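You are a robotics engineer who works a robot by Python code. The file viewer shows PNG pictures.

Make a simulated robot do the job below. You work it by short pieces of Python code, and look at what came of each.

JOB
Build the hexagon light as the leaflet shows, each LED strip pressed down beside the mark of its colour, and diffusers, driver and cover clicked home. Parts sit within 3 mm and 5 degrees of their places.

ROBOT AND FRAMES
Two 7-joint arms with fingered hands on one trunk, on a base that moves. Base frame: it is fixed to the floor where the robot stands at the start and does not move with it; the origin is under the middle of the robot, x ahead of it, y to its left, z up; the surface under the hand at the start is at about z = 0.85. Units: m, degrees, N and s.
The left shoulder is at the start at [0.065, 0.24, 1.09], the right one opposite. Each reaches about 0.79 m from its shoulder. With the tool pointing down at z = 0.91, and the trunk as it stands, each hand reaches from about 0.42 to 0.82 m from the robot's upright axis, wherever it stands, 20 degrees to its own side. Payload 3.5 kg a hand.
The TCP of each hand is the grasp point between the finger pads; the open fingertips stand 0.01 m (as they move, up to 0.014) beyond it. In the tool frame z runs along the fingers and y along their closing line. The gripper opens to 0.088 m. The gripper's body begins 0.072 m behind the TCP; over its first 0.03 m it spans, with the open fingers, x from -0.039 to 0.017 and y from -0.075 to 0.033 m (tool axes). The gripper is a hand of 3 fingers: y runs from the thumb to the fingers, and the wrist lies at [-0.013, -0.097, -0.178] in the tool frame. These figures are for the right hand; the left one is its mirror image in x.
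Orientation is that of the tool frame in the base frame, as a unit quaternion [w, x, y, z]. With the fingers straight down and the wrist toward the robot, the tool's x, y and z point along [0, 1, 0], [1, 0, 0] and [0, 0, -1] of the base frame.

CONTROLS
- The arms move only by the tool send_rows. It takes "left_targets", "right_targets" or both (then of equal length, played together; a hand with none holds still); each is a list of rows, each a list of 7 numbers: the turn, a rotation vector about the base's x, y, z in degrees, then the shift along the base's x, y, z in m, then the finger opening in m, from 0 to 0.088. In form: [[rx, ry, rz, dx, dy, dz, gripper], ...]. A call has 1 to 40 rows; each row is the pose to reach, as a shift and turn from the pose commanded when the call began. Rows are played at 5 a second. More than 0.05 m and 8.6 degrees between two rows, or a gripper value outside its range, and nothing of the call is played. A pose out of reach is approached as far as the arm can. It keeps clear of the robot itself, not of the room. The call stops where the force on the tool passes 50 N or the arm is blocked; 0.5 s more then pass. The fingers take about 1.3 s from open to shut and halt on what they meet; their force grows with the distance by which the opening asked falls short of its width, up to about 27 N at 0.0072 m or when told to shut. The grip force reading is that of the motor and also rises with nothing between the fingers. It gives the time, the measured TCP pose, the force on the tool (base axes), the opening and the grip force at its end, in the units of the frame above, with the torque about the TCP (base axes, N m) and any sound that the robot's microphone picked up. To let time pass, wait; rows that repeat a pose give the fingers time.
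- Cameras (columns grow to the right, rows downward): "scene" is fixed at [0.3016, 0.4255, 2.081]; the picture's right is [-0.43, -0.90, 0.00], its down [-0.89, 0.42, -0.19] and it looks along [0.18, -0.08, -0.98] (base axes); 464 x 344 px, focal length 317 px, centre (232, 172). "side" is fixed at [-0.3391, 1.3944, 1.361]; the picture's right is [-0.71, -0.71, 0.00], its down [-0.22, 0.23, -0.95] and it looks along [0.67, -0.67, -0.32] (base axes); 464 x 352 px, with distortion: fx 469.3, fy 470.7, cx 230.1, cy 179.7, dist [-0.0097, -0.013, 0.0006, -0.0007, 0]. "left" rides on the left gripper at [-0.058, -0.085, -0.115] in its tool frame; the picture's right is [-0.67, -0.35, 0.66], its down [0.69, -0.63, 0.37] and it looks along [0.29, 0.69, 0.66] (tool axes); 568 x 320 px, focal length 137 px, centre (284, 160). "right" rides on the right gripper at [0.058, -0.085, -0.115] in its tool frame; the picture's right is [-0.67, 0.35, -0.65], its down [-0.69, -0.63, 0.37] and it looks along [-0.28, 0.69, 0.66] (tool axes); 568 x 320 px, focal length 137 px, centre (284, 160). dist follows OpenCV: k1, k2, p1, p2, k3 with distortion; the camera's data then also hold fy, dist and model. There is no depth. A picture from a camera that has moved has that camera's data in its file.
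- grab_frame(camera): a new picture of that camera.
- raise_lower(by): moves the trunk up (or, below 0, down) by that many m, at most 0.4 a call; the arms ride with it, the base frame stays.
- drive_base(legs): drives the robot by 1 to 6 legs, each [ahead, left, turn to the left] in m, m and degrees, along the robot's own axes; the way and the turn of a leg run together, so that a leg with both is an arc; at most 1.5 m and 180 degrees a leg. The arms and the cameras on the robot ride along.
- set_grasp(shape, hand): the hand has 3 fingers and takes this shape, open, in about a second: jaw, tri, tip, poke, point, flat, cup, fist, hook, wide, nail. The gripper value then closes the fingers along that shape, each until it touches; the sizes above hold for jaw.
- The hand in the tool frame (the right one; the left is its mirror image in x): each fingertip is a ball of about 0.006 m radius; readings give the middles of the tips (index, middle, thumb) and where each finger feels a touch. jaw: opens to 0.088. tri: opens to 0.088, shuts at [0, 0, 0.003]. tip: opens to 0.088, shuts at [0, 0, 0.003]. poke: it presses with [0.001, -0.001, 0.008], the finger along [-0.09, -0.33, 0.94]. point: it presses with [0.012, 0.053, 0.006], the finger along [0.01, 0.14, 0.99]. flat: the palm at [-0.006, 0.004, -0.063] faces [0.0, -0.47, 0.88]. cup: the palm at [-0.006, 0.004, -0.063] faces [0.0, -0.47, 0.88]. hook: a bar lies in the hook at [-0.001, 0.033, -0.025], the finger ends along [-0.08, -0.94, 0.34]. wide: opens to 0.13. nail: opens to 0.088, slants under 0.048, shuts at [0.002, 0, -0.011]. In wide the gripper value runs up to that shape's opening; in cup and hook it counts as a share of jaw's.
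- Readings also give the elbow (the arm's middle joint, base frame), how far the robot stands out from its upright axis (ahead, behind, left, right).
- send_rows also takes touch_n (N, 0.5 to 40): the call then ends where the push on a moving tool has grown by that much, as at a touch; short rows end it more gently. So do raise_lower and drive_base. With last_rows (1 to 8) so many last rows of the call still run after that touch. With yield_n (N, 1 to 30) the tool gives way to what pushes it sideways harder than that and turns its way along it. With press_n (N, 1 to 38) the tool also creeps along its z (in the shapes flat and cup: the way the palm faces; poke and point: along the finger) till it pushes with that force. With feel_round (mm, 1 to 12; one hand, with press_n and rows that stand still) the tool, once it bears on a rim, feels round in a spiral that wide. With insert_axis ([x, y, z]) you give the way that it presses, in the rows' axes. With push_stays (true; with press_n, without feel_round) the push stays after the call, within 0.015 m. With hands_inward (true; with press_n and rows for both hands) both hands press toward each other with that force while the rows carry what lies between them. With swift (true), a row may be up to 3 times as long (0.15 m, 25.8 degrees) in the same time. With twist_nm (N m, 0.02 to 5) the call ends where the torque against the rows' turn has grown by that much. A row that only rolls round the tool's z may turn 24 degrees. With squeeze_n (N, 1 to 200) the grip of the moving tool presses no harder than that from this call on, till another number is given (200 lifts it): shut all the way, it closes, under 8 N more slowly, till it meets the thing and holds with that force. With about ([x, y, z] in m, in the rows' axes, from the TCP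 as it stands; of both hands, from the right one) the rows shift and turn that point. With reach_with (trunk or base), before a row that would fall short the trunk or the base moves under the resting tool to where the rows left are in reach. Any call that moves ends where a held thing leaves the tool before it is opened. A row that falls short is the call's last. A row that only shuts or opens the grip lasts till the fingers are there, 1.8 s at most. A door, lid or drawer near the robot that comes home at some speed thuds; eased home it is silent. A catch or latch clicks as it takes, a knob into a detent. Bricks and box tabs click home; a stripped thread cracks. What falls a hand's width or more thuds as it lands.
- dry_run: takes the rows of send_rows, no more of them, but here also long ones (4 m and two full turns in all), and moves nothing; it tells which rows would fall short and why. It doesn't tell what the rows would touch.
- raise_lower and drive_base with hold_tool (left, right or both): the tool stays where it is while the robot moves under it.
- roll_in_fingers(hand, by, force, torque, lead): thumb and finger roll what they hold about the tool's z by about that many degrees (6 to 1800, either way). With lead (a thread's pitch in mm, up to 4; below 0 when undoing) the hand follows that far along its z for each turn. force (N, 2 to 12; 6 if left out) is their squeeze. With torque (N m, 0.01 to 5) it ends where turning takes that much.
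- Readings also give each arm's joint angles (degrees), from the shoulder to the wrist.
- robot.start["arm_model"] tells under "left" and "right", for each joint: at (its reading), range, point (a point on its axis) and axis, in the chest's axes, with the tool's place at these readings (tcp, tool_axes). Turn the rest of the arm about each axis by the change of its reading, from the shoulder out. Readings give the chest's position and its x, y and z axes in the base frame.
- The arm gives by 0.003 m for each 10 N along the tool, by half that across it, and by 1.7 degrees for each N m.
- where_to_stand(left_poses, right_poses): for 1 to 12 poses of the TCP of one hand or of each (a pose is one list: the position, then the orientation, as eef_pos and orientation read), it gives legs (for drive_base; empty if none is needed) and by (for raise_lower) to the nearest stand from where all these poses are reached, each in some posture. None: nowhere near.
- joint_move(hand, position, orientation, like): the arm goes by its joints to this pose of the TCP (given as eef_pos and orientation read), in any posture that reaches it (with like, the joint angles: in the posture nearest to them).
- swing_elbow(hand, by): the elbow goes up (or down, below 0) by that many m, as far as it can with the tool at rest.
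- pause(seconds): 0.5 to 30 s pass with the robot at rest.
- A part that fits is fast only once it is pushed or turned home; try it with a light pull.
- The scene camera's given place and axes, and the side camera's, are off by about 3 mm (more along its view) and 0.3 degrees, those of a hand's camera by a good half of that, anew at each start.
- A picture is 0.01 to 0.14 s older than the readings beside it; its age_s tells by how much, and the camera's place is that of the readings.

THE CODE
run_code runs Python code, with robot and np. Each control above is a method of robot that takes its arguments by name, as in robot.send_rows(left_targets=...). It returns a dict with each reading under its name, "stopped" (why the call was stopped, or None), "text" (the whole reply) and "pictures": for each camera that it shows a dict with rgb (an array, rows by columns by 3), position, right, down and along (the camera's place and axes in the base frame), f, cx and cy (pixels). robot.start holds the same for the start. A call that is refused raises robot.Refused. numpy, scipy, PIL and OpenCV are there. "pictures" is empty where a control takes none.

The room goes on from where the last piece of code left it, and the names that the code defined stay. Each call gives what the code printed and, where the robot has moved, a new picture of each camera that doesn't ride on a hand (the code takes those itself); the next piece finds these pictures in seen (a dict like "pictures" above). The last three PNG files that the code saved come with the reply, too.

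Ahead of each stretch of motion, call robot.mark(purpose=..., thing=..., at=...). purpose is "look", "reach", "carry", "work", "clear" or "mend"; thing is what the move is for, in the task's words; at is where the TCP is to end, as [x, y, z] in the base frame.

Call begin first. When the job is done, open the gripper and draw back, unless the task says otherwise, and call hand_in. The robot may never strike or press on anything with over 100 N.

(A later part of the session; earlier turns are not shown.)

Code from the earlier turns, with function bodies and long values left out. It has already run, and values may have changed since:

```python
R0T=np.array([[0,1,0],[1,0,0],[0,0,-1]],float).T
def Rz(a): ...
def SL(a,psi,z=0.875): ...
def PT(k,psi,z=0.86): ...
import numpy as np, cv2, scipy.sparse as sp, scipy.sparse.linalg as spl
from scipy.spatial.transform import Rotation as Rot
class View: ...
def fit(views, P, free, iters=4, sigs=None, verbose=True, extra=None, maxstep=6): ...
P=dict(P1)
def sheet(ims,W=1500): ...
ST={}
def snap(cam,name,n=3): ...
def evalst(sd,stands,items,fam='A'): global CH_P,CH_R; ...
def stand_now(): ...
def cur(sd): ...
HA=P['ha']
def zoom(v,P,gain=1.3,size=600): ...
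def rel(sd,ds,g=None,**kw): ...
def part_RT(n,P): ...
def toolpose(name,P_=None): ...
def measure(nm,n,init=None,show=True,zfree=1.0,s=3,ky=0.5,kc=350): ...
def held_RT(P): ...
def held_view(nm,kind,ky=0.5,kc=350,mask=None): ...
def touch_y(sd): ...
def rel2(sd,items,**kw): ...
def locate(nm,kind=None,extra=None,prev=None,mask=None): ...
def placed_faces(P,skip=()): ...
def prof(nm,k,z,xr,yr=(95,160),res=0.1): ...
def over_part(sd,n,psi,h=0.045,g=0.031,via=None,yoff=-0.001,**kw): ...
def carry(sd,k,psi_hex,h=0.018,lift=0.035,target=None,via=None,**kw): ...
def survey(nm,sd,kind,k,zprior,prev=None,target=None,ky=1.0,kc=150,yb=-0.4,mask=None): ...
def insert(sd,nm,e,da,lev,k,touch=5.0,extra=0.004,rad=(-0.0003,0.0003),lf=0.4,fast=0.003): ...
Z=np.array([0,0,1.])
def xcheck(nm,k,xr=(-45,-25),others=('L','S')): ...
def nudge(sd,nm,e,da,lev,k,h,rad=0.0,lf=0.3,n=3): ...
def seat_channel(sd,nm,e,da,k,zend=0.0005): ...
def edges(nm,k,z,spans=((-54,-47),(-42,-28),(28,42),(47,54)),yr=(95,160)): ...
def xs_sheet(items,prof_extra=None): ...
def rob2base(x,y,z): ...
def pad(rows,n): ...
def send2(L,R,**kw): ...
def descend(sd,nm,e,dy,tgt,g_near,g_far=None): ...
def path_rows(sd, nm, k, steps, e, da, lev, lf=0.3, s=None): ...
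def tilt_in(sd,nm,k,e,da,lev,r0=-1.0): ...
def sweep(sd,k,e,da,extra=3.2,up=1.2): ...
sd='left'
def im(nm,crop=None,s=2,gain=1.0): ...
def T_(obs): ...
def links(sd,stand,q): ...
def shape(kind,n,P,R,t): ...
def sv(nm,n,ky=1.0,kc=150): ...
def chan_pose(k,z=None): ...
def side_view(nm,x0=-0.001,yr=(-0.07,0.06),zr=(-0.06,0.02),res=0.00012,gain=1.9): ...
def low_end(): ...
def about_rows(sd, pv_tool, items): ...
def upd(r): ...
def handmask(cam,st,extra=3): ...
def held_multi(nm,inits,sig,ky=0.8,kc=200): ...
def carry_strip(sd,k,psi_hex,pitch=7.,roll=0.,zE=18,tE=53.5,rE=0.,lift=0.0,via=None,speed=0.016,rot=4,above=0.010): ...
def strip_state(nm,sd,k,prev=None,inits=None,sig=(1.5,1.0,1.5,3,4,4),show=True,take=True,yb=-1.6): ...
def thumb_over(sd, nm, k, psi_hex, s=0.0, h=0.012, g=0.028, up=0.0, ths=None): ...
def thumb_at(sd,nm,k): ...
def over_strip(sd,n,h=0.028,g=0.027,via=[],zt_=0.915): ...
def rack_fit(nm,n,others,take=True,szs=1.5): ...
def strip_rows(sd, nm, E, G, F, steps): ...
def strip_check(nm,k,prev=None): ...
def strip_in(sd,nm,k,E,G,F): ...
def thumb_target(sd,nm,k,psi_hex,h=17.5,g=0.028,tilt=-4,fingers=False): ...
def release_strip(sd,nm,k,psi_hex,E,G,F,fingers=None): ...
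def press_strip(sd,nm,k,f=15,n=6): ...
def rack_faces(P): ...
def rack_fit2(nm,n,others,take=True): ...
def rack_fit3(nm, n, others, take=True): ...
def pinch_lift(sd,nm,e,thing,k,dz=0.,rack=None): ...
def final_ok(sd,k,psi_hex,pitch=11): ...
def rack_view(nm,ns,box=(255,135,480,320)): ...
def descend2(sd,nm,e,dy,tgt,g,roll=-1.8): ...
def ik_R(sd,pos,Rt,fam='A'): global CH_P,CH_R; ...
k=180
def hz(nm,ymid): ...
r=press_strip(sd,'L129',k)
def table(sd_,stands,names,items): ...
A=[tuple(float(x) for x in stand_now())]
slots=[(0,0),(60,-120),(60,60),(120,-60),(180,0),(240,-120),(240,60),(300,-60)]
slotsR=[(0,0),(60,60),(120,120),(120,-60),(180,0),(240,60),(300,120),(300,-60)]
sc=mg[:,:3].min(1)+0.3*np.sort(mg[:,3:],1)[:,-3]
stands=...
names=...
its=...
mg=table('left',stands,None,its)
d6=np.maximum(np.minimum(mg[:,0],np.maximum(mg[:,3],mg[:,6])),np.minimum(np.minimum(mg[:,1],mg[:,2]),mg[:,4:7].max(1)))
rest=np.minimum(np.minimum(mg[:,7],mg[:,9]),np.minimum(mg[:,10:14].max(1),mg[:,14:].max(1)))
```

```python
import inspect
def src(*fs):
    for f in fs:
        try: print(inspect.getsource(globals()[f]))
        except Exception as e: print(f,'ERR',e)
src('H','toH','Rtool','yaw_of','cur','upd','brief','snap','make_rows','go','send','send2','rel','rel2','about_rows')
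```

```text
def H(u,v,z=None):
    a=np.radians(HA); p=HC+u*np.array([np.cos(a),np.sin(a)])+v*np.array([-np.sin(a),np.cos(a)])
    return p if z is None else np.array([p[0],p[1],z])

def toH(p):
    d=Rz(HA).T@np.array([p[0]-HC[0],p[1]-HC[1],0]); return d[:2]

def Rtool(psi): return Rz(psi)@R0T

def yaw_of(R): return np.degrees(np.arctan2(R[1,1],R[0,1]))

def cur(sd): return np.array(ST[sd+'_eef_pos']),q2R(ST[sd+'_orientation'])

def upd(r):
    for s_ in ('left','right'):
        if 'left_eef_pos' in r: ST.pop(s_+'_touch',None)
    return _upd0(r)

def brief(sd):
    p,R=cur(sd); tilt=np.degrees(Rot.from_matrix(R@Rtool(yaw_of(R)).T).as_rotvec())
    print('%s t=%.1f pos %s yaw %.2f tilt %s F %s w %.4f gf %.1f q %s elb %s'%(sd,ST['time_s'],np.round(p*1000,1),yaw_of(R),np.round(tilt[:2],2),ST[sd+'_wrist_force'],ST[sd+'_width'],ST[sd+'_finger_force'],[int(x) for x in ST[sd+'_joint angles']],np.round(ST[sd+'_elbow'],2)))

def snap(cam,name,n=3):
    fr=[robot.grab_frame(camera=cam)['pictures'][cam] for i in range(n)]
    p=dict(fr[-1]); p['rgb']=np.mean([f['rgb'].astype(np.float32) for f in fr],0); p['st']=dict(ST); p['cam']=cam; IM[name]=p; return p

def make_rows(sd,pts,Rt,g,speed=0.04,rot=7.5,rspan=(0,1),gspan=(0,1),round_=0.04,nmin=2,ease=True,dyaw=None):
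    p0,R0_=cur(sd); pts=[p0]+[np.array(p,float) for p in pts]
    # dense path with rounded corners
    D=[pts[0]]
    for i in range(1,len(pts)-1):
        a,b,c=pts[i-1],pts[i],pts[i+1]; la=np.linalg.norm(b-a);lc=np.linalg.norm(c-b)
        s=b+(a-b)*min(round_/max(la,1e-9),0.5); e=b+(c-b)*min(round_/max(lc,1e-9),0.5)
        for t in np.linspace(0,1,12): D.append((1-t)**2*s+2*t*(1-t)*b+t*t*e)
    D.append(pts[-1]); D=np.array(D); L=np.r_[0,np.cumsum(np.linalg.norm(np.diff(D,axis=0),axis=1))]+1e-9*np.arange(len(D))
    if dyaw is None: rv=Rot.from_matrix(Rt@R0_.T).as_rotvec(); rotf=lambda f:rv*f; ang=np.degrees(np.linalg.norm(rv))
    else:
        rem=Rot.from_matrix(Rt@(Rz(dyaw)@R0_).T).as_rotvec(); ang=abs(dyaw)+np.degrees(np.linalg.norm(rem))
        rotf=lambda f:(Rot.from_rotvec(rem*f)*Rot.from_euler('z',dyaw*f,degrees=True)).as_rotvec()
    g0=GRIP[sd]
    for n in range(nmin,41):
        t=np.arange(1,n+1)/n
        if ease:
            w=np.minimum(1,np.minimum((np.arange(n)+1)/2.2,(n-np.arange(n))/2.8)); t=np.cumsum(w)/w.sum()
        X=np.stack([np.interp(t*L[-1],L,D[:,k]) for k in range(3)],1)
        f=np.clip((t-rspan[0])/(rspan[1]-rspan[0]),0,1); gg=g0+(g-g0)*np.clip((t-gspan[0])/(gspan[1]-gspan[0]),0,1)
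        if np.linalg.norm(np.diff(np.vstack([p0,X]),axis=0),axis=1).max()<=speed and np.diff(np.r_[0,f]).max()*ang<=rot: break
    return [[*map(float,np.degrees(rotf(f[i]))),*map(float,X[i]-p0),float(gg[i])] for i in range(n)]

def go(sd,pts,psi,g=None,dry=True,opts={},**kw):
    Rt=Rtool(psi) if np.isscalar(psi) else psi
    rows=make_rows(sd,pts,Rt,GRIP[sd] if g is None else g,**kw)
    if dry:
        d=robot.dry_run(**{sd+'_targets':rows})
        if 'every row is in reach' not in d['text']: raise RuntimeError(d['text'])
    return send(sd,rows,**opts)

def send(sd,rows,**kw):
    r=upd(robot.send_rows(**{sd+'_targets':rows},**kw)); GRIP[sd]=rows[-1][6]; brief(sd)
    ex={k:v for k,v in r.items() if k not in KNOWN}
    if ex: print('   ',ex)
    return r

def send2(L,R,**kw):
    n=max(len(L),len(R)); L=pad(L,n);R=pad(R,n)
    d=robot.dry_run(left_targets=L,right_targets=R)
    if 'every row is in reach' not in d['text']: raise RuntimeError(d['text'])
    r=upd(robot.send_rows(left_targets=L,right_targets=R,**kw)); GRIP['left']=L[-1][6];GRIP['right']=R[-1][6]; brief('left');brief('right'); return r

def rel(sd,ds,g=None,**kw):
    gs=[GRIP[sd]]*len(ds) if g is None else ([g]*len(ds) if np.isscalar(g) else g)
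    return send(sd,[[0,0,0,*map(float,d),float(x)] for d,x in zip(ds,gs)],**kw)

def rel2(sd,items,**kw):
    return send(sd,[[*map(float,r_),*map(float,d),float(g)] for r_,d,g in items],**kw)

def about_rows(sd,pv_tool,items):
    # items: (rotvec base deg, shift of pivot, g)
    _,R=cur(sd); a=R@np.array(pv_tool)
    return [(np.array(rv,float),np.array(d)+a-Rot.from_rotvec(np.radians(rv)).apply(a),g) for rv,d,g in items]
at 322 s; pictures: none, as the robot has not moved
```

```python
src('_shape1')
try: src('_shape0')
except: pass
print({k:round(v,2) for k,v in P.items() if k in('fl','fw','fh','ft','fs','flw','vl','vw','vh','ka','kh','kr','kk','cl','ct','cw','sl','sw','st') or k[:2] in ('D1','D2','D3','D4','D5','D6','DR','CV')})
snap('scene','S30'); snap('side','D30')
im('S30',None,2).save('a.png'); im('D30',None,2).save('b.png'); im('L129',None,2).save('c.png')
```

```text
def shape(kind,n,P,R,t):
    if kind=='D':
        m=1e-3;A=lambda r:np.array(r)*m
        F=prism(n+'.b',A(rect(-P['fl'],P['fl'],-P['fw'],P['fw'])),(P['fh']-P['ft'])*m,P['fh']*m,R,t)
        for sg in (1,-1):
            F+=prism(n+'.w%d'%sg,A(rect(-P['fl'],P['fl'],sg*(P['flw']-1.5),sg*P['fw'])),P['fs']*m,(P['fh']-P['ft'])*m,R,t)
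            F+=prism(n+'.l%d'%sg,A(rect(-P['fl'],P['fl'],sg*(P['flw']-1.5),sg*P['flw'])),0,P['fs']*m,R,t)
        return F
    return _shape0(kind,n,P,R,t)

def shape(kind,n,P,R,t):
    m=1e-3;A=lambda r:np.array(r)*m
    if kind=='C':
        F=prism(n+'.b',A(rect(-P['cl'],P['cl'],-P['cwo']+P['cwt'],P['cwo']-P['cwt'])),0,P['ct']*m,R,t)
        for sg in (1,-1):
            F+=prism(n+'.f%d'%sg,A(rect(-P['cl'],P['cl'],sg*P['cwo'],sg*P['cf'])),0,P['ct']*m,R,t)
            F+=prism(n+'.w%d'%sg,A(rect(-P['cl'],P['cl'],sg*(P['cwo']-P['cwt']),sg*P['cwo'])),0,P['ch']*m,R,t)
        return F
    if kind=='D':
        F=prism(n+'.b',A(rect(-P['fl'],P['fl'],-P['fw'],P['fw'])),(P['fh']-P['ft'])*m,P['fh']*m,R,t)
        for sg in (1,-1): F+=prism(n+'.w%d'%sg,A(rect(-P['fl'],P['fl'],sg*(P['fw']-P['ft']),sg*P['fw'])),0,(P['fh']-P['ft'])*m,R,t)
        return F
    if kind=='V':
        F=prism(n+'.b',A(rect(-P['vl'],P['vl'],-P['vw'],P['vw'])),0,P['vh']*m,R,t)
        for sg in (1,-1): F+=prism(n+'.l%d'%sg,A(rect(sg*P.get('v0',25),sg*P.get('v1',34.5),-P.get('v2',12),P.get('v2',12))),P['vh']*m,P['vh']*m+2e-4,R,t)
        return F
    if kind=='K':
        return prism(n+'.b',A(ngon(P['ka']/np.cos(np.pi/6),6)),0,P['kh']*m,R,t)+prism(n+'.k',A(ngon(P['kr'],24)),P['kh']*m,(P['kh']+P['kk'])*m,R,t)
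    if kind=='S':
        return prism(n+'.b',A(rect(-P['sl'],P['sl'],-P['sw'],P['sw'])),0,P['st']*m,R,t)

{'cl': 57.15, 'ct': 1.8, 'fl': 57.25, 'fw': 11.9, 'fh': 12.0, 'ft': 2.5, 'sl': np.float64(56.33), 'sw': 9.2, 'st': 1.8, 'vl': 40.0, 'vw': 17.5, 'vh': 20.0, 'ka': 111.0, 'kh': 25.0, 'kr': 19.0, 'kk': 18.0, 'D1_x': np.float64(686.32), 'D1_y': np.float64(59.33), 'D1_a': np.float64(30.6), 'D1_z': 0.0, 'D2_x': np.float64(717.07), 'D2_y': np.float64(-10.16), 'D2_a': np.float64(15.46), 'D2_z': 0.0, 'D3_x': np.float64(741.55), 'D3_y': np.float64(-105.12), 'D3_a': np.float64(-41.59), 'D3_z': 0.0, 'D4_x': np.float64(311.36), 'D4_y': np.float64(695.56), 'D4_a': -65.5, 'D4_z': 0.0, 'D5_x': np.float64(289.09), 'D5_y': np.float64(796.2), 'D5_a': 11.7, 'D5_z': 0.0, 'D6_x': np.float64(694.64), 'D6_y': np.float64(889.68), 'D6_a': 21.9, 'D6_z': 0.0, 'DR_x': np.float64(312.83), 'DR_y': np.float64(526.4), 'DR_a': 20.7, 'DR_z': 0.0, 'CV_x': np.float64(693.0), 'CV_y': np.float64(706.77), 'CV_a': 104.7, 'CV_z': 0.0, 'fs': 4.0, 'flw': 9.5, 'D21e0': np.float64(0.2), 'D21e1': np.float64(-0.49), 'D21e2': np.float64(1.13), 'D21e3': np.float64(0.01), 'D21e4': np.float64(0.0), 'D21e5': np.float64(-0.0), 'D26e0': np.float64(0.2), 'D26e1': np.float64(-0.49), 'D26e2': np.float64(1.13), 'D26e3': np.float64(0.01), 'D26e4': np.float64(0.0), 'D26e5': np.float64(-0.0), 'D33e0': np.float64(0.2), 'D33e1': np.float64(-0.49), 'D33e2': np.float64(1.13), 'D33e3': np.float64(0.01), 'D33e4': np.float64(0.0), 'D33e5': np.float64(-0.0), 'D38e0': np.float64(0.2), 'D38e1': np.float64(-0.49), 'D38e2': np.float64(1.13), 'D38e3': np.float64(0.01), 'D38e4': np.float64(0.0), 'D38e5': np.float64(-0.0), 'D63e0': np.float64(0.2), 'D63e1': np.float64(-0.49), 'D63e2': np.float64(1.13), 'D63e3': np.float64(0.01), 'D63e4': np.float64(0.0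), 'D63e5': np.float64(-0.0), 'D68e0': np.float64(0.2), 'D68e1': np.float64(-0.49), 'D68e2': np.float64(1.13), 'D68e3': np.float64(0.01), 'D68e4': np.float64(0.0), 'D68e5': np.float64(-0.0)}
at 322 s; pictures: a.png, b.png, c.png
```

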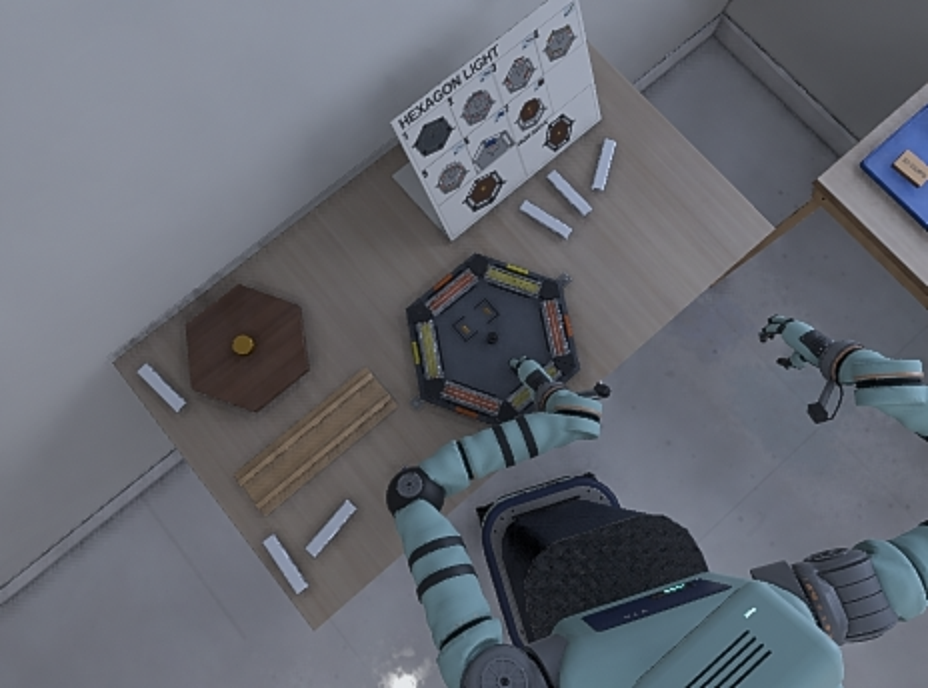

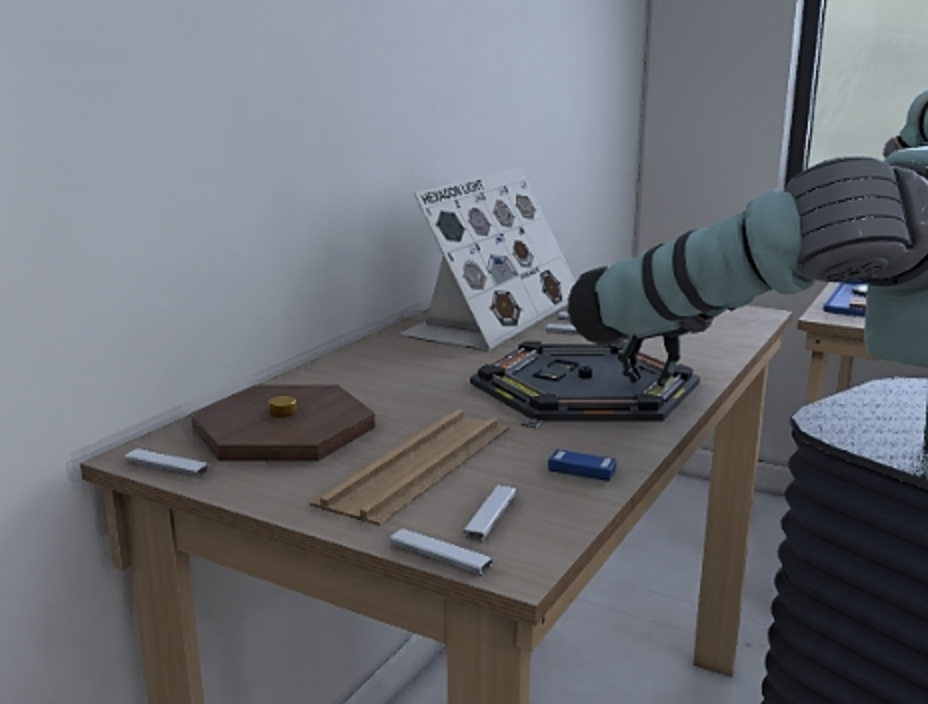

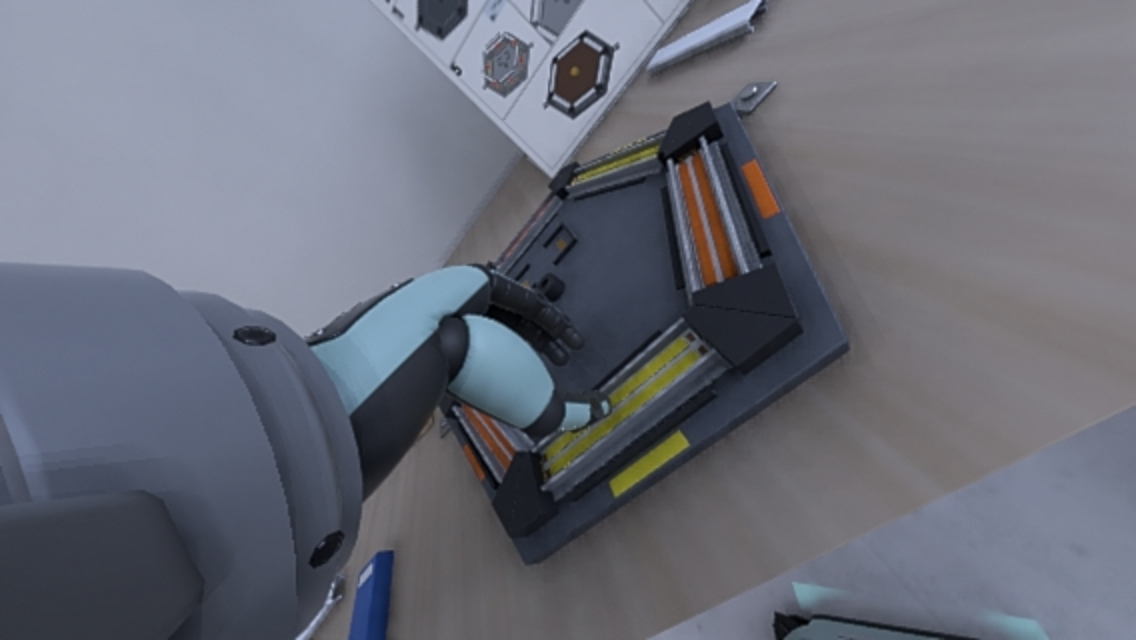

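```python
sd='left'; n='D4'
psi=P[n+'_a']+90; print(psi, psi-HA)
p,_=cur(sd); t=np.array([P[n+'_x'],P[n+'_y'],P['zt']+8])*1e-3
robot.mark(purpose='reach',thing='diffuser',at=[float(x) for x in t])
r=over_part(sd,n,psi,h=0.054,g=0.034,via=[[p[0],p[1],0.935],[*(p+(t-p)*0.9)[:2],0.945]],rspan=(0.1,0.9),gspan=(0.1,0.6))
snap(sd,'L130'); im('L130',None,2).save('b.png')
Pz,e,dy=measure('L130',n,ky=0.7,kc=300,s=5)
```

```text
24.5 9.479896362417497
left t=325.3 pos [311.2 698.8 902.6] yaw 24.59 tilt [ 0.17 -0.38] F [-0.4, -0.1, -0.7] w 0.0342 gf 0.2 q [-12, 119, -30, 134, 30, -50, 138] elb [0.09 0.78 1.32]
    {"left joints allow a turn about the tool's z of": [40.0, -50.0]}
D4_x=311.22(0.45)  D4_y=693.65(0.35)  D4_a=-65.75(0.42)  D4_z=-0.46(0.72)
L130 tool [310.2 699.1 903.4] part in tool [-5.4 -1.8 49.3] dyaw -0.33 rms 3.6
at 325 s; pictures: scene, side, b.png, a.png
```

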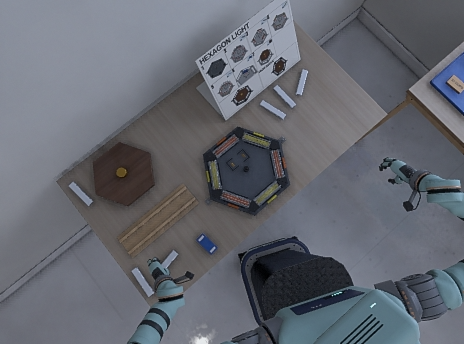

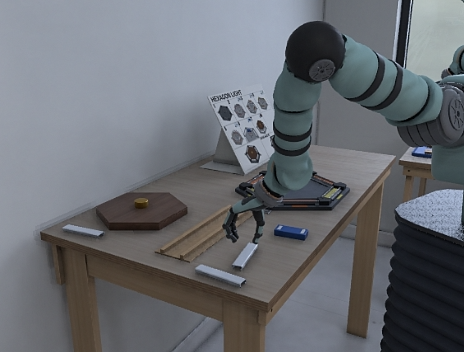

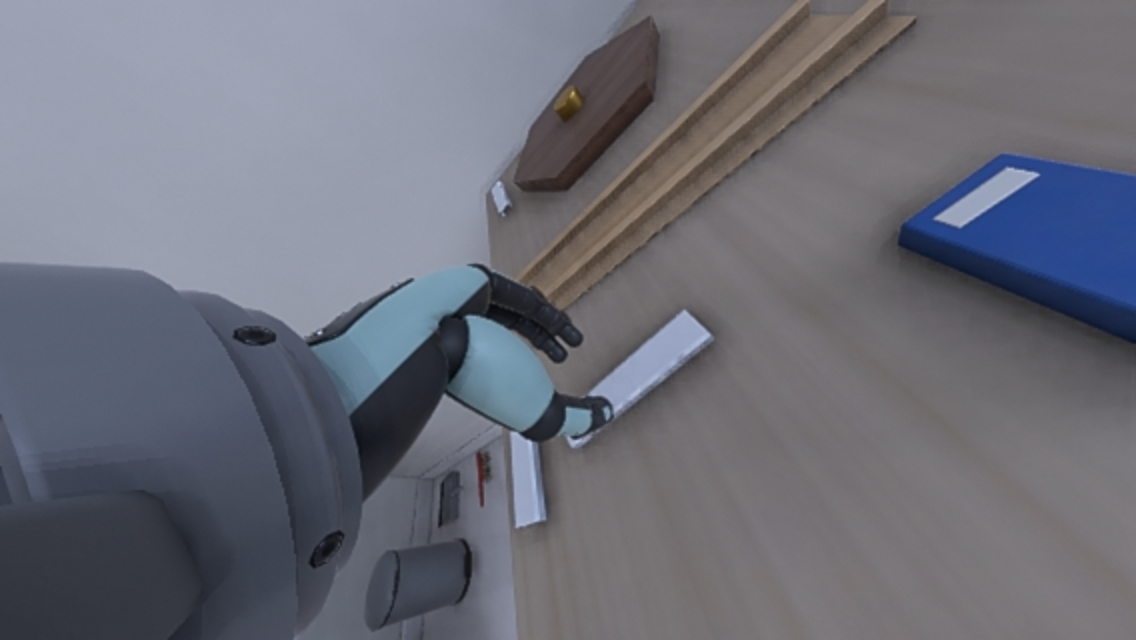

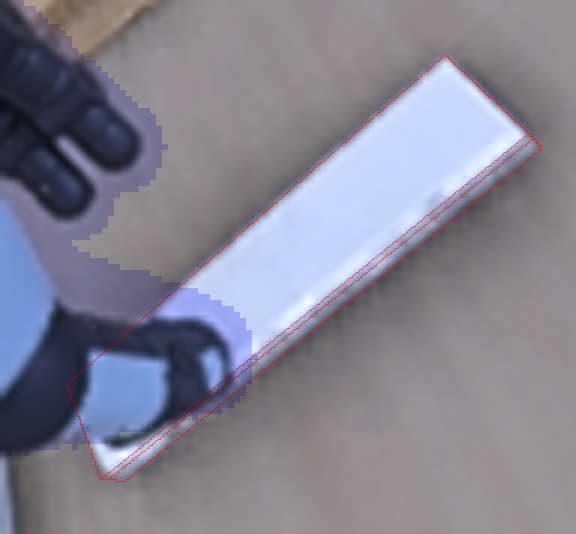

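```python
print(np.round(np.array(ST['left_fingertips'])*1000,1))
r=descend2(sd,'L130',e,dy,(-0.3,-1.8,8.3),0.031,roll=-1.5)
print(np.round(np.array(ST['left_fingertips'])*1000,1),ST.get('left_touch'))
P.update({k:Pz[k] for k in Pz if k.startswith('D4_')})
snap(sd,'L131')
Pz,e,dy=measure('L131',n,ky=0.7,kc=300,s=2)
im('L131',(250,130,400,260),6,1.2).save('b.png')
```

```text
[[ -4.5  23.3   3.6]
 [  9.7  22.7   3.1]
 [  0.  -23.9   1.7]]
left t=327.1 pos [313.1 691.  862.6] yaw 24.24 tilt [ 0.62 -1.36] F [-0.5, 0.2, 0.0] w 0.0318 gf 0.1 q [-14, 102, -27, 130, 31, -59, 128] elb [0.07 0.81 1.24]
    {'left_mean force': [-0.03, -0.09, -0.29], 'right_mean force': [-0.1, 0.01, 0.01], "left joints allow a turn about the tool's z of": [40.0, -50.0]}
[[ -4.9  20.3   2.7]
 [  9.3  20.9   3.3]
 [ -0.7 -22.5   1.7]] None
D4_x=311.85(0.34)  D4_y=693.69(0.31)  D4_a=-65.96(0.36)  D4_z=-0.92(0.48)
L131 tool [312.8 693.4 863.8] part in tool [ 0.6 -1.  10.2] dyaw -0.15 rms 3.0
at 327 s; pictures: scene, side, a.png, b.png
```

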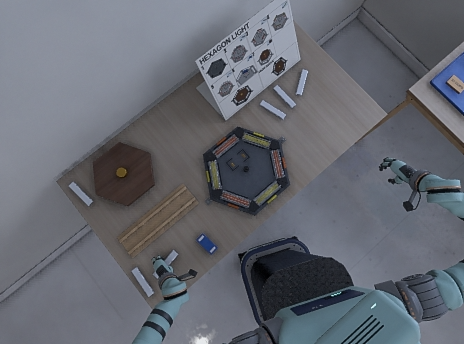

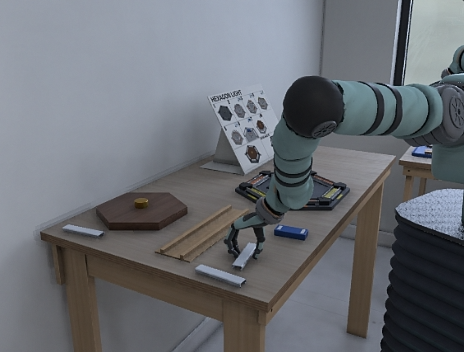

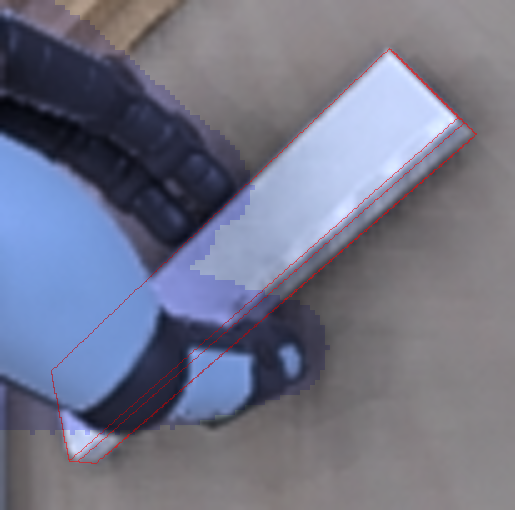

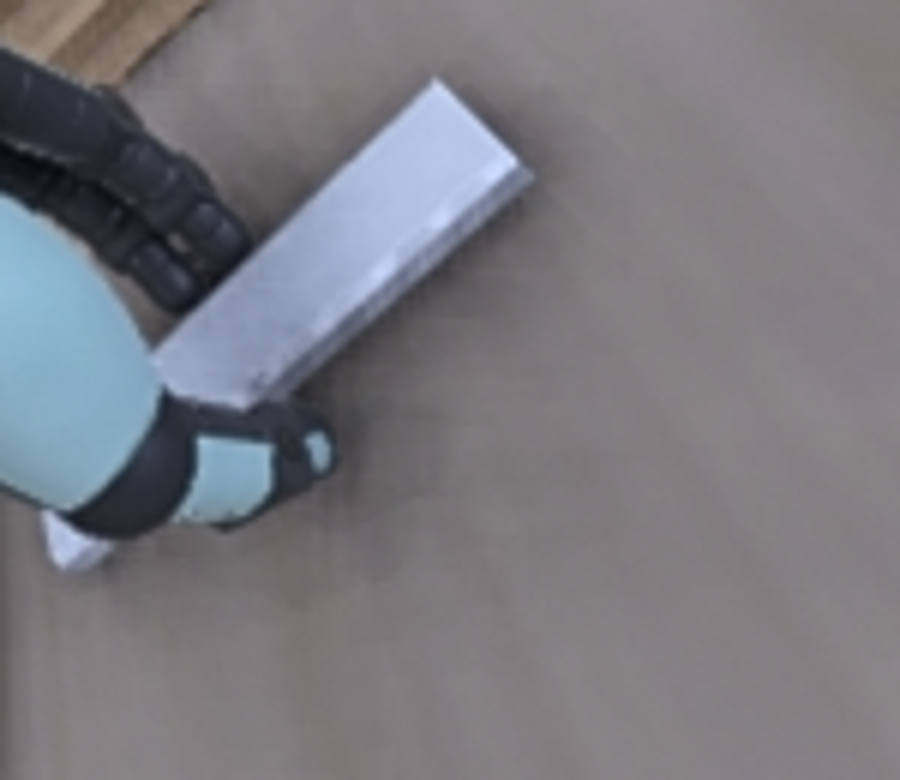

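```python
t,R=toolpose('L131')
d=R@np.array([0.0006,0.0012,0.0019])
r=rel(sd,[d,d,d],g=[0.031,0.031,0.028])
r=rel(sd,[Z*0]*2,g=0.0,squeeze_n=5)
print(np.round(np.array(ST['left_fingertips'])*1000,1),ST.get('left_touch'))
snap(sd,'L132')
Pz,e,dy=measure('L132',n,ky=0.7,kc=300,s=2)
im('L132',(250,130,400,260),6,1.2).save('b.png')
```

```text
left t=328.2 pos [314.5 693.2 860.4] yaw 24.24 tilt [ 0.62 -1.36] F [-0.2, 0.1, 1.0] w 0.0276 gf 0.1 q [-13, 102, -27, 130, 31, -59, 127] elb [0.07 0.81 1.24]
    {'left_mean force': [-0.39, -0.03, 1.24], 'left_touch': [None, None, [-0.0031, -0.0222, 0.0102]], 'right_mean force': [0.0, 0.37, 0.09], "left joints allow a turn about the tool's z of": [40.0, -50.0]}
left t=329.3 pos [314.4 693.2 860.1] yaw 24.24 tilt [ 0.62 -1.36] F [0.2, 0.4, 0.9] w 0.0225 gf 5.1 q [-13, 102, -27, 130, 31, -59, 127] elb [0.07 0.81 1.24]
    {'left_mean force': [0.01, -0.02, 1.4], 'left_touch': [[-0.0053, 0.0129, 0.0025], [0.0086, 0.0112, 0.003], [0.0002, -0.0142, 0.0023]], 'right_mean force': [0.21, 0.06, -0.1], "left joints allow a turn about the tool's z of": [40.0, -50.0]}
[[ -5.1  15.8   2.9]
 [  8.7  16.2   3. ]
 [ -0.1 -17.1   2.4]] [[-0.0053, 0.0129, 0.0025], [0.0086, 0.0112, 0.003], [0.0002, -0.0142, 0.0023]]
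D4_x=312.94(0.31)  D4_y=692.59(0.27)  D4_a=-64.50(0.32)  D4_z=-1.87(0.42)
L132 tool [315.7 693.4 860.7] part in tool [ 0.4 -3.1  8. ] dyaw 1.25 rms 3.1
at 329 s; pictures: scene, side, a.png, b.png
```

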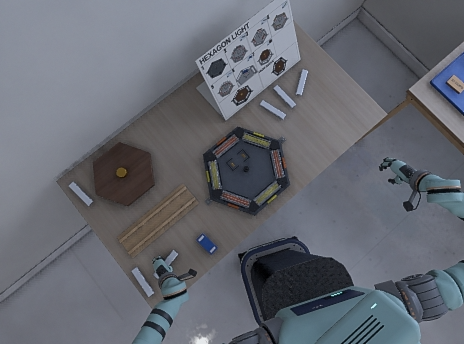

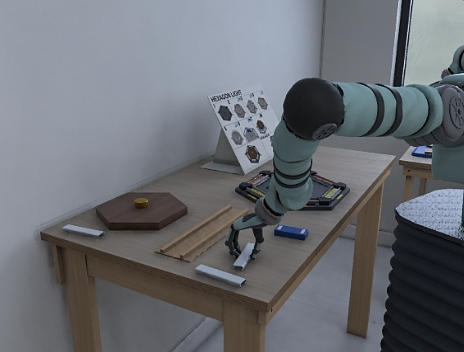

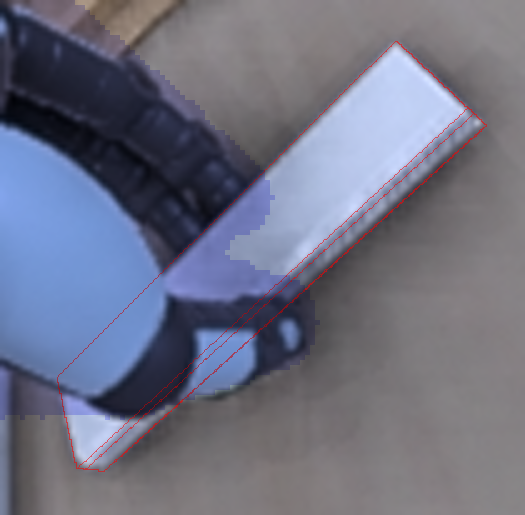

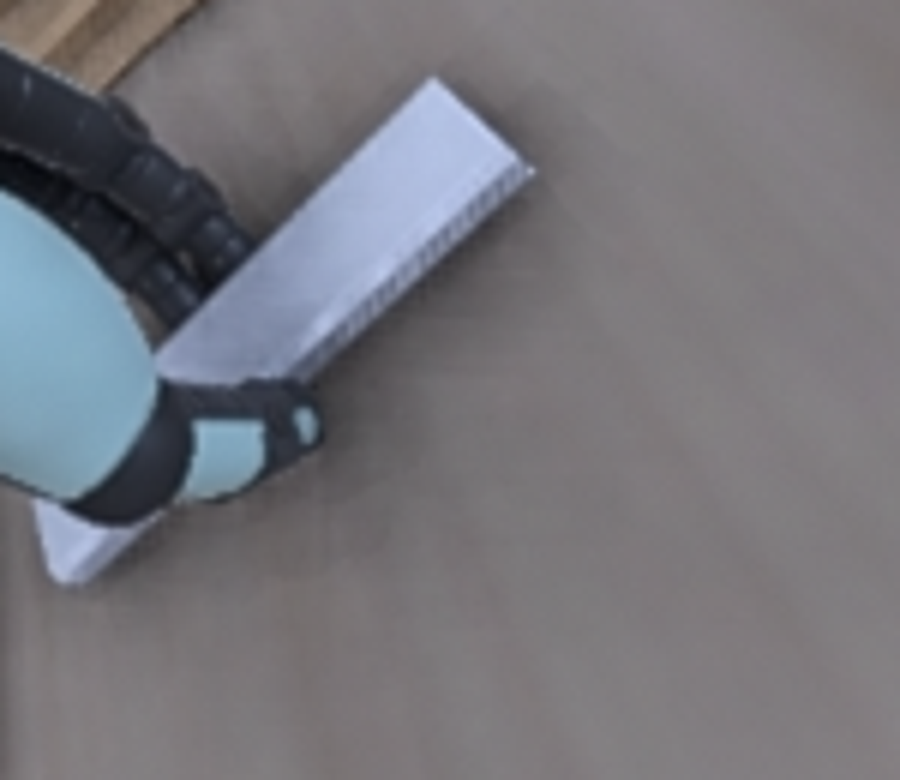

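```python
def low_end():
    Rh,th=held_RT(P); a=th+Rh@np.array([-P['fl']*1e-3,0,0]); b=th+Rh@np.array([P['fl']*1e-3,0,0]); s=1 if sd=='left' else -1
    return a if s*a[0]<s*b[0] else b
def held_multi(nm,inits,sig,ky=0.8,kc=200,kind='D'):
    best=None
    for init in inits:
        for k_,x in zip('xyzarp',init): P['h_'+k_]=x
        v=held_view(nm,kind,ky=ky,kc=kc)
        fr={'h_'+k:(st,x,s) for k,x,s,st in zip('xyzarp',init,sig,(0.4,0.4,0.4,0.5,1.5,0.6))}
        Ph,sds=fit([v],P,fr,6,sigs=[1.6,1.2,0.8],verbose=False)
        if best is None or v.rms<best[0]: best=(v.rms,{k:Ph[k] for k in fr},v,sds)
    P.update(best[1]); print(nm,' '.join('%s=%.2f'%kv for kv in best[1].items()),'rms %.1f'%best[0]); return best[2]
def set_held(nm,n,Pz):
    t,R=toolpose(nm); Rp,tp=part_RT(n,Pz); Rh=R.T@Rp
    M=Rz(-90)@R0T@Rh
    if M[0,0]<0: M=M@Rz(180)
    r_,p_,a_=Rot.from_matrix(M).as_euler('xyz',degrees=True); e=R.T@(tp-t)*1000
    P.update(h_x=e[0],h_y=e[1],h_z=e[2],h_a=a_,h_r=r_,h_p=p_); print({k:round(P['h_'+k],2) for k in 'xyzarp'})
set_held('L132','D4',Pz)
vh=held_multi('L132',[(P['h_x'],touch_y(sd)-1.8,7.5,P['h_a'],P['h_r'],P['h_p'])],(1,0.7,1,1.5,1,1))
zoom(vh,P,1.3,700).save('a.png')
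print(touch_y(sd), low_end())
c,a=chan_pose(180,0)
robot.mark(purpose='carry',thing='diffuser',at=[float(x) for x in c+Z*0.012])
r=carry_strip(sd,180,0,pitch=5,roll=8,zE=19,tE=54.5,rE=1.5,lift=0.058,speed=0.035,rot=4,above=0.018)
print(np.round(np.array(ST['left_fingertips'])*1000,1),ST.get('left_touch'))
snap(sd,'L133'); im('L133',None,2).save('b.png')
```

```text
{'x': np.float64(0.39), 'y': np.float64(-3.08), 'z': np.float64(8.01), 'a': np.float64(1.24), 'r': np.float64(1.56), 'p': np.float64(0.04)}
L132 h_x=0.59 h_y=-2.76 h_z=8.77 h_a=1.29 h_r=2.49 h_p=0.03 rms 2.7
-0.5500000000000002 [-0.05664242 -0.00147193  0.00873313]
high end above low end by 10.0 mm
left t=333.8 pos [391.9 237.6 898. ] yaw 14.68 tilt [2.44 8.99] F [0.6, 0.0, 0.4] w 0.0222 gf 5.0 q [65, 22, -65, 99, 87, -136, 149] elb [0.3  0.51 1.07]
    {'left_touch': [[-0.0067, 0.0118, 0.0031], [0.0088, 0.0112, 0.0033], [0.0002, -0.0114, 0.002]], "left joints allow a turn about the tool's z of": [190.0, -10.0]}
[[ -5.1  15.8   2.9]
 [  9.   14.5   2.9]
 [ -0.1 -17.1   2.4]] [[-0.0067, 0.0118, 0.0031], [0.0088, 0.0112, 0.0033], [0.0002, -0.0114, 0.002]]
at 334 s; pictures: scene, side, a.png, b.png
```

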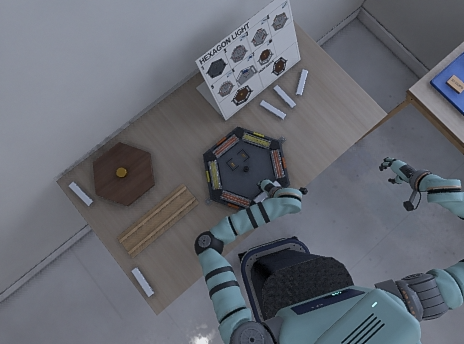

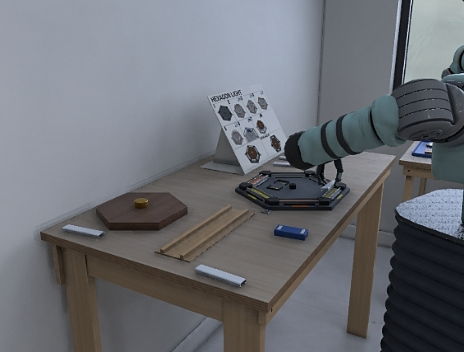

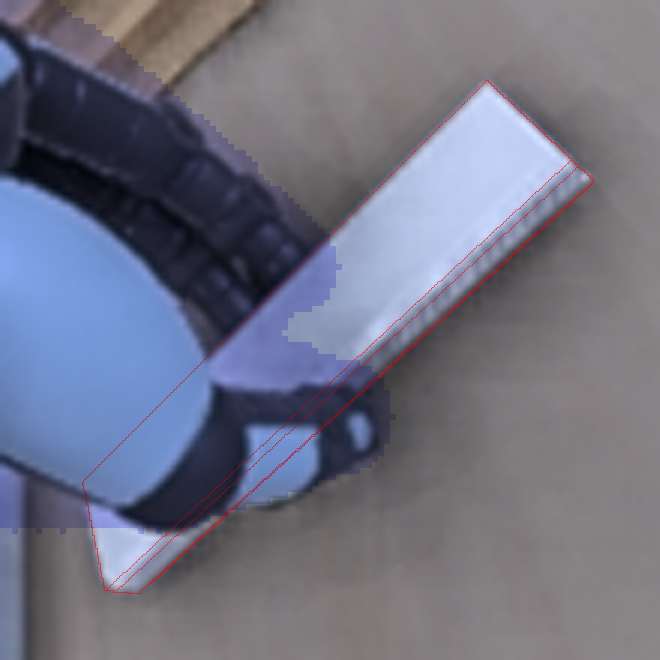

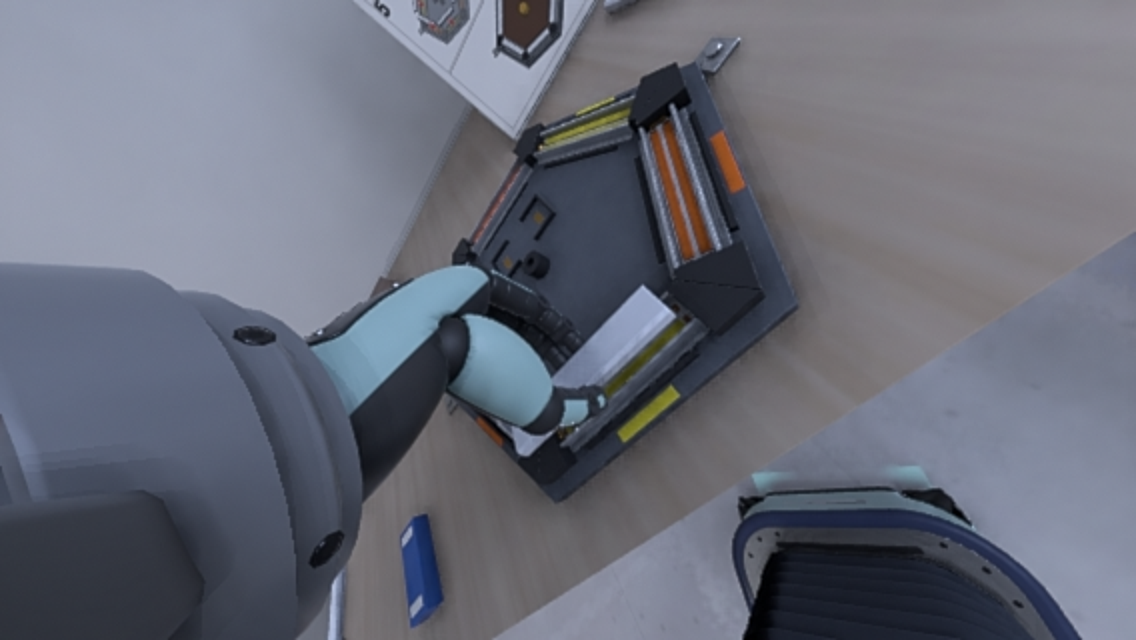

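```python
def d_state(nm,k,prev=None,inits=None,sig=(1.5,0.8,1.5,3,4,3),show=True,take=True,yb=-1.9):
    if take: snap(sd,nm)
    inits=inits or [(P['h_x'],touch_y(sd)+yb,P['h_z'],P['h_a'],P['h_r'],P['h_p'])]
    vh=held_multi(nm,inits,sig)
    v=locate(nm,'D',extra=placed_faces,prev=prev)
    t,R=toolpose(nm); Rh,th=held_RT(P); c,a=chan_pose(k,0); er=Rz(a)[:,0]; et=Rz(a)[:,1]; s=np.sign((R@(low_end()-th))@et)
    F=np.stack([er,s*et,Z]); E=F@(t+R@low_end()-c)*1000; G=F@(t+R@(2*th-low_end())-c)*1000
    w=F@R@Rh[:,1]; w=w*np.sign(w[0])
    print('low end (r,t,z)',np.round(E,1),' high end',np.round(G,1),'outer leg higher by %.1f'%(19*w[2]),' tool',np.round(F@(t-c)*1000,1),'thumb side r sign',int(np.sign(-R[:,1]@er)))
    if show:
        b=vh.box; vv=View(v.p,v.cam,v.build,(max(b[0]-25,0),max(b[1]-15,0),min(b[2]+25,568),min(b[3]+25,320)),v.mask,name=nm)
        sheet([zoom(vh,P,1.3,700),zoom(vv,P,1.7,750)]).save('a.png')
    return E,G,F
print({k:v for k,v in P.items() if k.startswith('L129e')})
E,G,F=d_state('L133',180,prev='L129',take=False,inits=[(P['h_x'],touch_y(sd)-1.9,P['h_z'],a_,P['h_r'],0) for a_ in (1,-2,4)])
im('L133',(240,125,380,245),7,1.4).save('b.png')
```

```text
{'L129e0': np.float64(-2.2029412169428553), 'L129e1': np.float64(-0.016694483881258212), 'L129e2': np.float64(0.861881922811099), 'L129e3': np.float64(0.02860100468938046), 'L129e4': np.float64(-0.06278834866879905), 'L129e5': np.float64(-0.030183026087883473)}
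L133 h_x=0.58 h_y=-2.92 h_z=8.70 h_a=1.82 h_r=3.94 h_p=0.58 rms 5.5
L133 cam err [ 0.38  1.23 -0.4  -0.14 -0.06 -0.05] rms 3.0 tool [389.8 239.8 898.7]
low end (r,t,z) [ 0.1 52.5 20.7]  high end [  1.7 -61.6  29.6] outer leg higher by 3.9  tool [-3.2 -3.2 33.3] thumb side r sign 1
at 334 s; pictures: a.png, b.png
```

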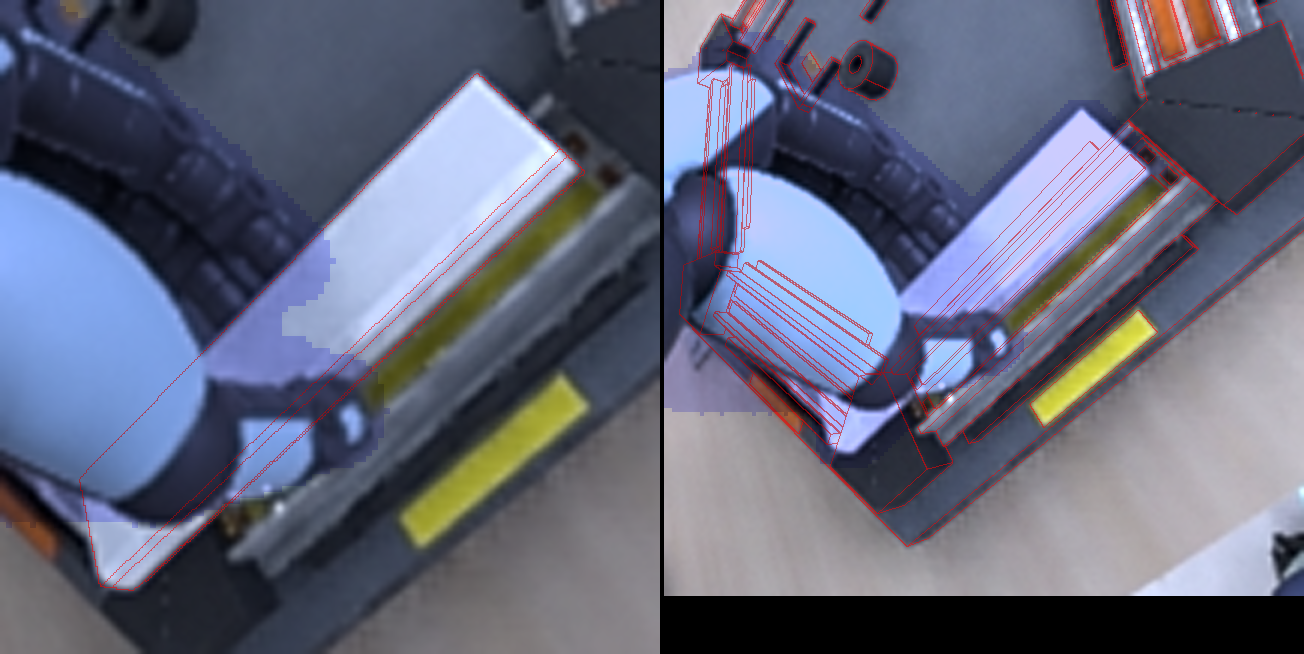

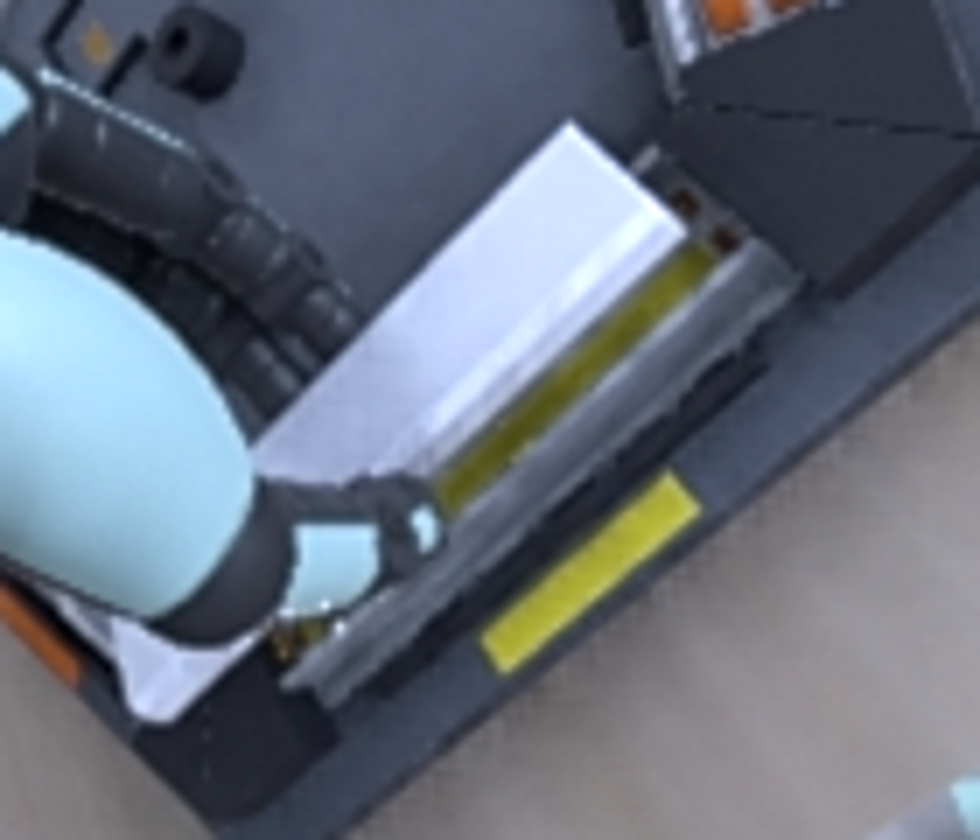

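```python
def d_steps(nm,E,G,F,flat=True):
    t,R=toolpose(nm); Rh,th=held_RT(P); w=F@R@Rh[:,1]; sg=np.sign(w[0]*w[2]); hz=abs(w[2])*9.5
    steps=[(sg*1.5,55,min(E[2]-1.5,14.5+hz),5,0.9,0,0),(sg*1.6,55,10.2+hz,5,1,0,0),(sg*1.6,55.8,7.8+hz,5,1,0,0),(-sg*0.7,57,7.0+hz,5,1,0,0),(-sg*0.9,58,6.9+hz*0.5,5,1,0.5,0),(-sg*0.6,58.2,6.6,5,1,1,0),(-sg*0.2,58.2,5.9,4.6,1,1,0)]
    if np.hypot(E[0]-sg*1.5,E[1]-55)>4: steps=[(0.4*E[0]+0.6*sg*1.5,0.4*E[1]+0.6*55,max(E[2]-1.5,17),5,0.5,0,0)]+steps
    if flat: steps+=[(0,58.1,5.7,3,1,1,0),(0,57.9,5.6,1.5,1,1,0),(0,57.6,5.5,0.2,1,1,0),(0,57.6,5.4,0,1,1,0)]
    return steps
def run_steps(nm,k,E,G,F,steps,go_=True):
    t,R=toolpose(nm); Rh,th=held_RT(P)
    it=strip_rows(sd,nm,E,G,F,steps); Rr=Rot.from_rotvec(np.radians(it[-1][0])).as_matrix(); c,a=chan_pose(k,0)
    hi=F@(t+it[-1][1]+Rr@R@(2*th-low_end())-c)*1000; wz=(Rr@R@Rh[:,1])[2]*19
    print('planned high end',np.round(hi,1),'roll left %.2f'%wz)
    rows=[[*map(float,r_),*map(float,d),float(g)] for r_,d,g in it]
    dr=robot.dry_run(**{sd+'_targets':rows})['text']
    if not go_: print(dr); return
    assert 'every row is in reach' in dr,dr
    assert abs(hi[0])<0.8 and abs(wz)<0.5
    return rel2(sd,it)
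run_steps('L133',180,E,G,F,d_steps('L133',E,G,F),go_=False)
st=d_steps('L133',E,G,F,flat=False)
r=run_steps('L133',180,E,G,F,st+[st[-1]])
print(np.round(np.array(ST['left_fingertips'])*1000,1),ST.get('left_touch'))
E,G,F=d_state('L134',180,prev='L133')
im('L134',(240,125,380,245),7,1.4).save('b.png')
```

```text
planned high end [  0.  -56.9   5.4] roll left -0.09
every row is in reach
left fingertips at the last pose, as now bent (base frame): [[0.408, 0.232, 0.877], [0.404, 0.246, 0.877], [0.374, 0.23, 0.875]]
planned high end [ -0.2 -55.9  15.1] roll left -0.09
left t=335.5 pos [391.3 232.9 882.5] yaw 12.73 tilt [ 6.28 -2.97] F [-0.3, 1.1, -0.7] w 0.0222 gf 4.8 q [65, 19, -72, 100, 77, -140, 156] elb [0.3  0.49 1.06]
    {'left_touch': [[-0.005, 0.0124, 0.0031], [0.0096, 0.0104, 0.0022], [-0.0008, -0.0121, 0.0016]], "left joints allow a turn about the tool's z of": [340.0, -10.0]}
[[ -4.4  16.1   2.5]
 [  9.   14.5   2.9]
 [ -0.1 -17.1   2.4]] [[-0.005, 0.0124, 0.0031], [0.0096, 0.0104, 0.0022], [-0.0008, -0.0121, 0.0016]]
L134 h_x=0.39 h_y=-3.14 h_z=8.32 h_a=3.03 h_r=4.28 h_p=4.29 rms 4.4
L134 cam err [-1.51 -0.49 -0.75 -0.02 -0.15 -0.03] rms 2.8 tool [390.5 234.3 885.4]
low end (r,t,z) [-0.9 58.2 10.5]  high end [  1.  -56.3  12.6] outer leg higher by -0.1  tool [-2.4  2.2 20. ] thumb side r sign 1
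at 336 s; pictures: scene, side, a.png, b.png
```

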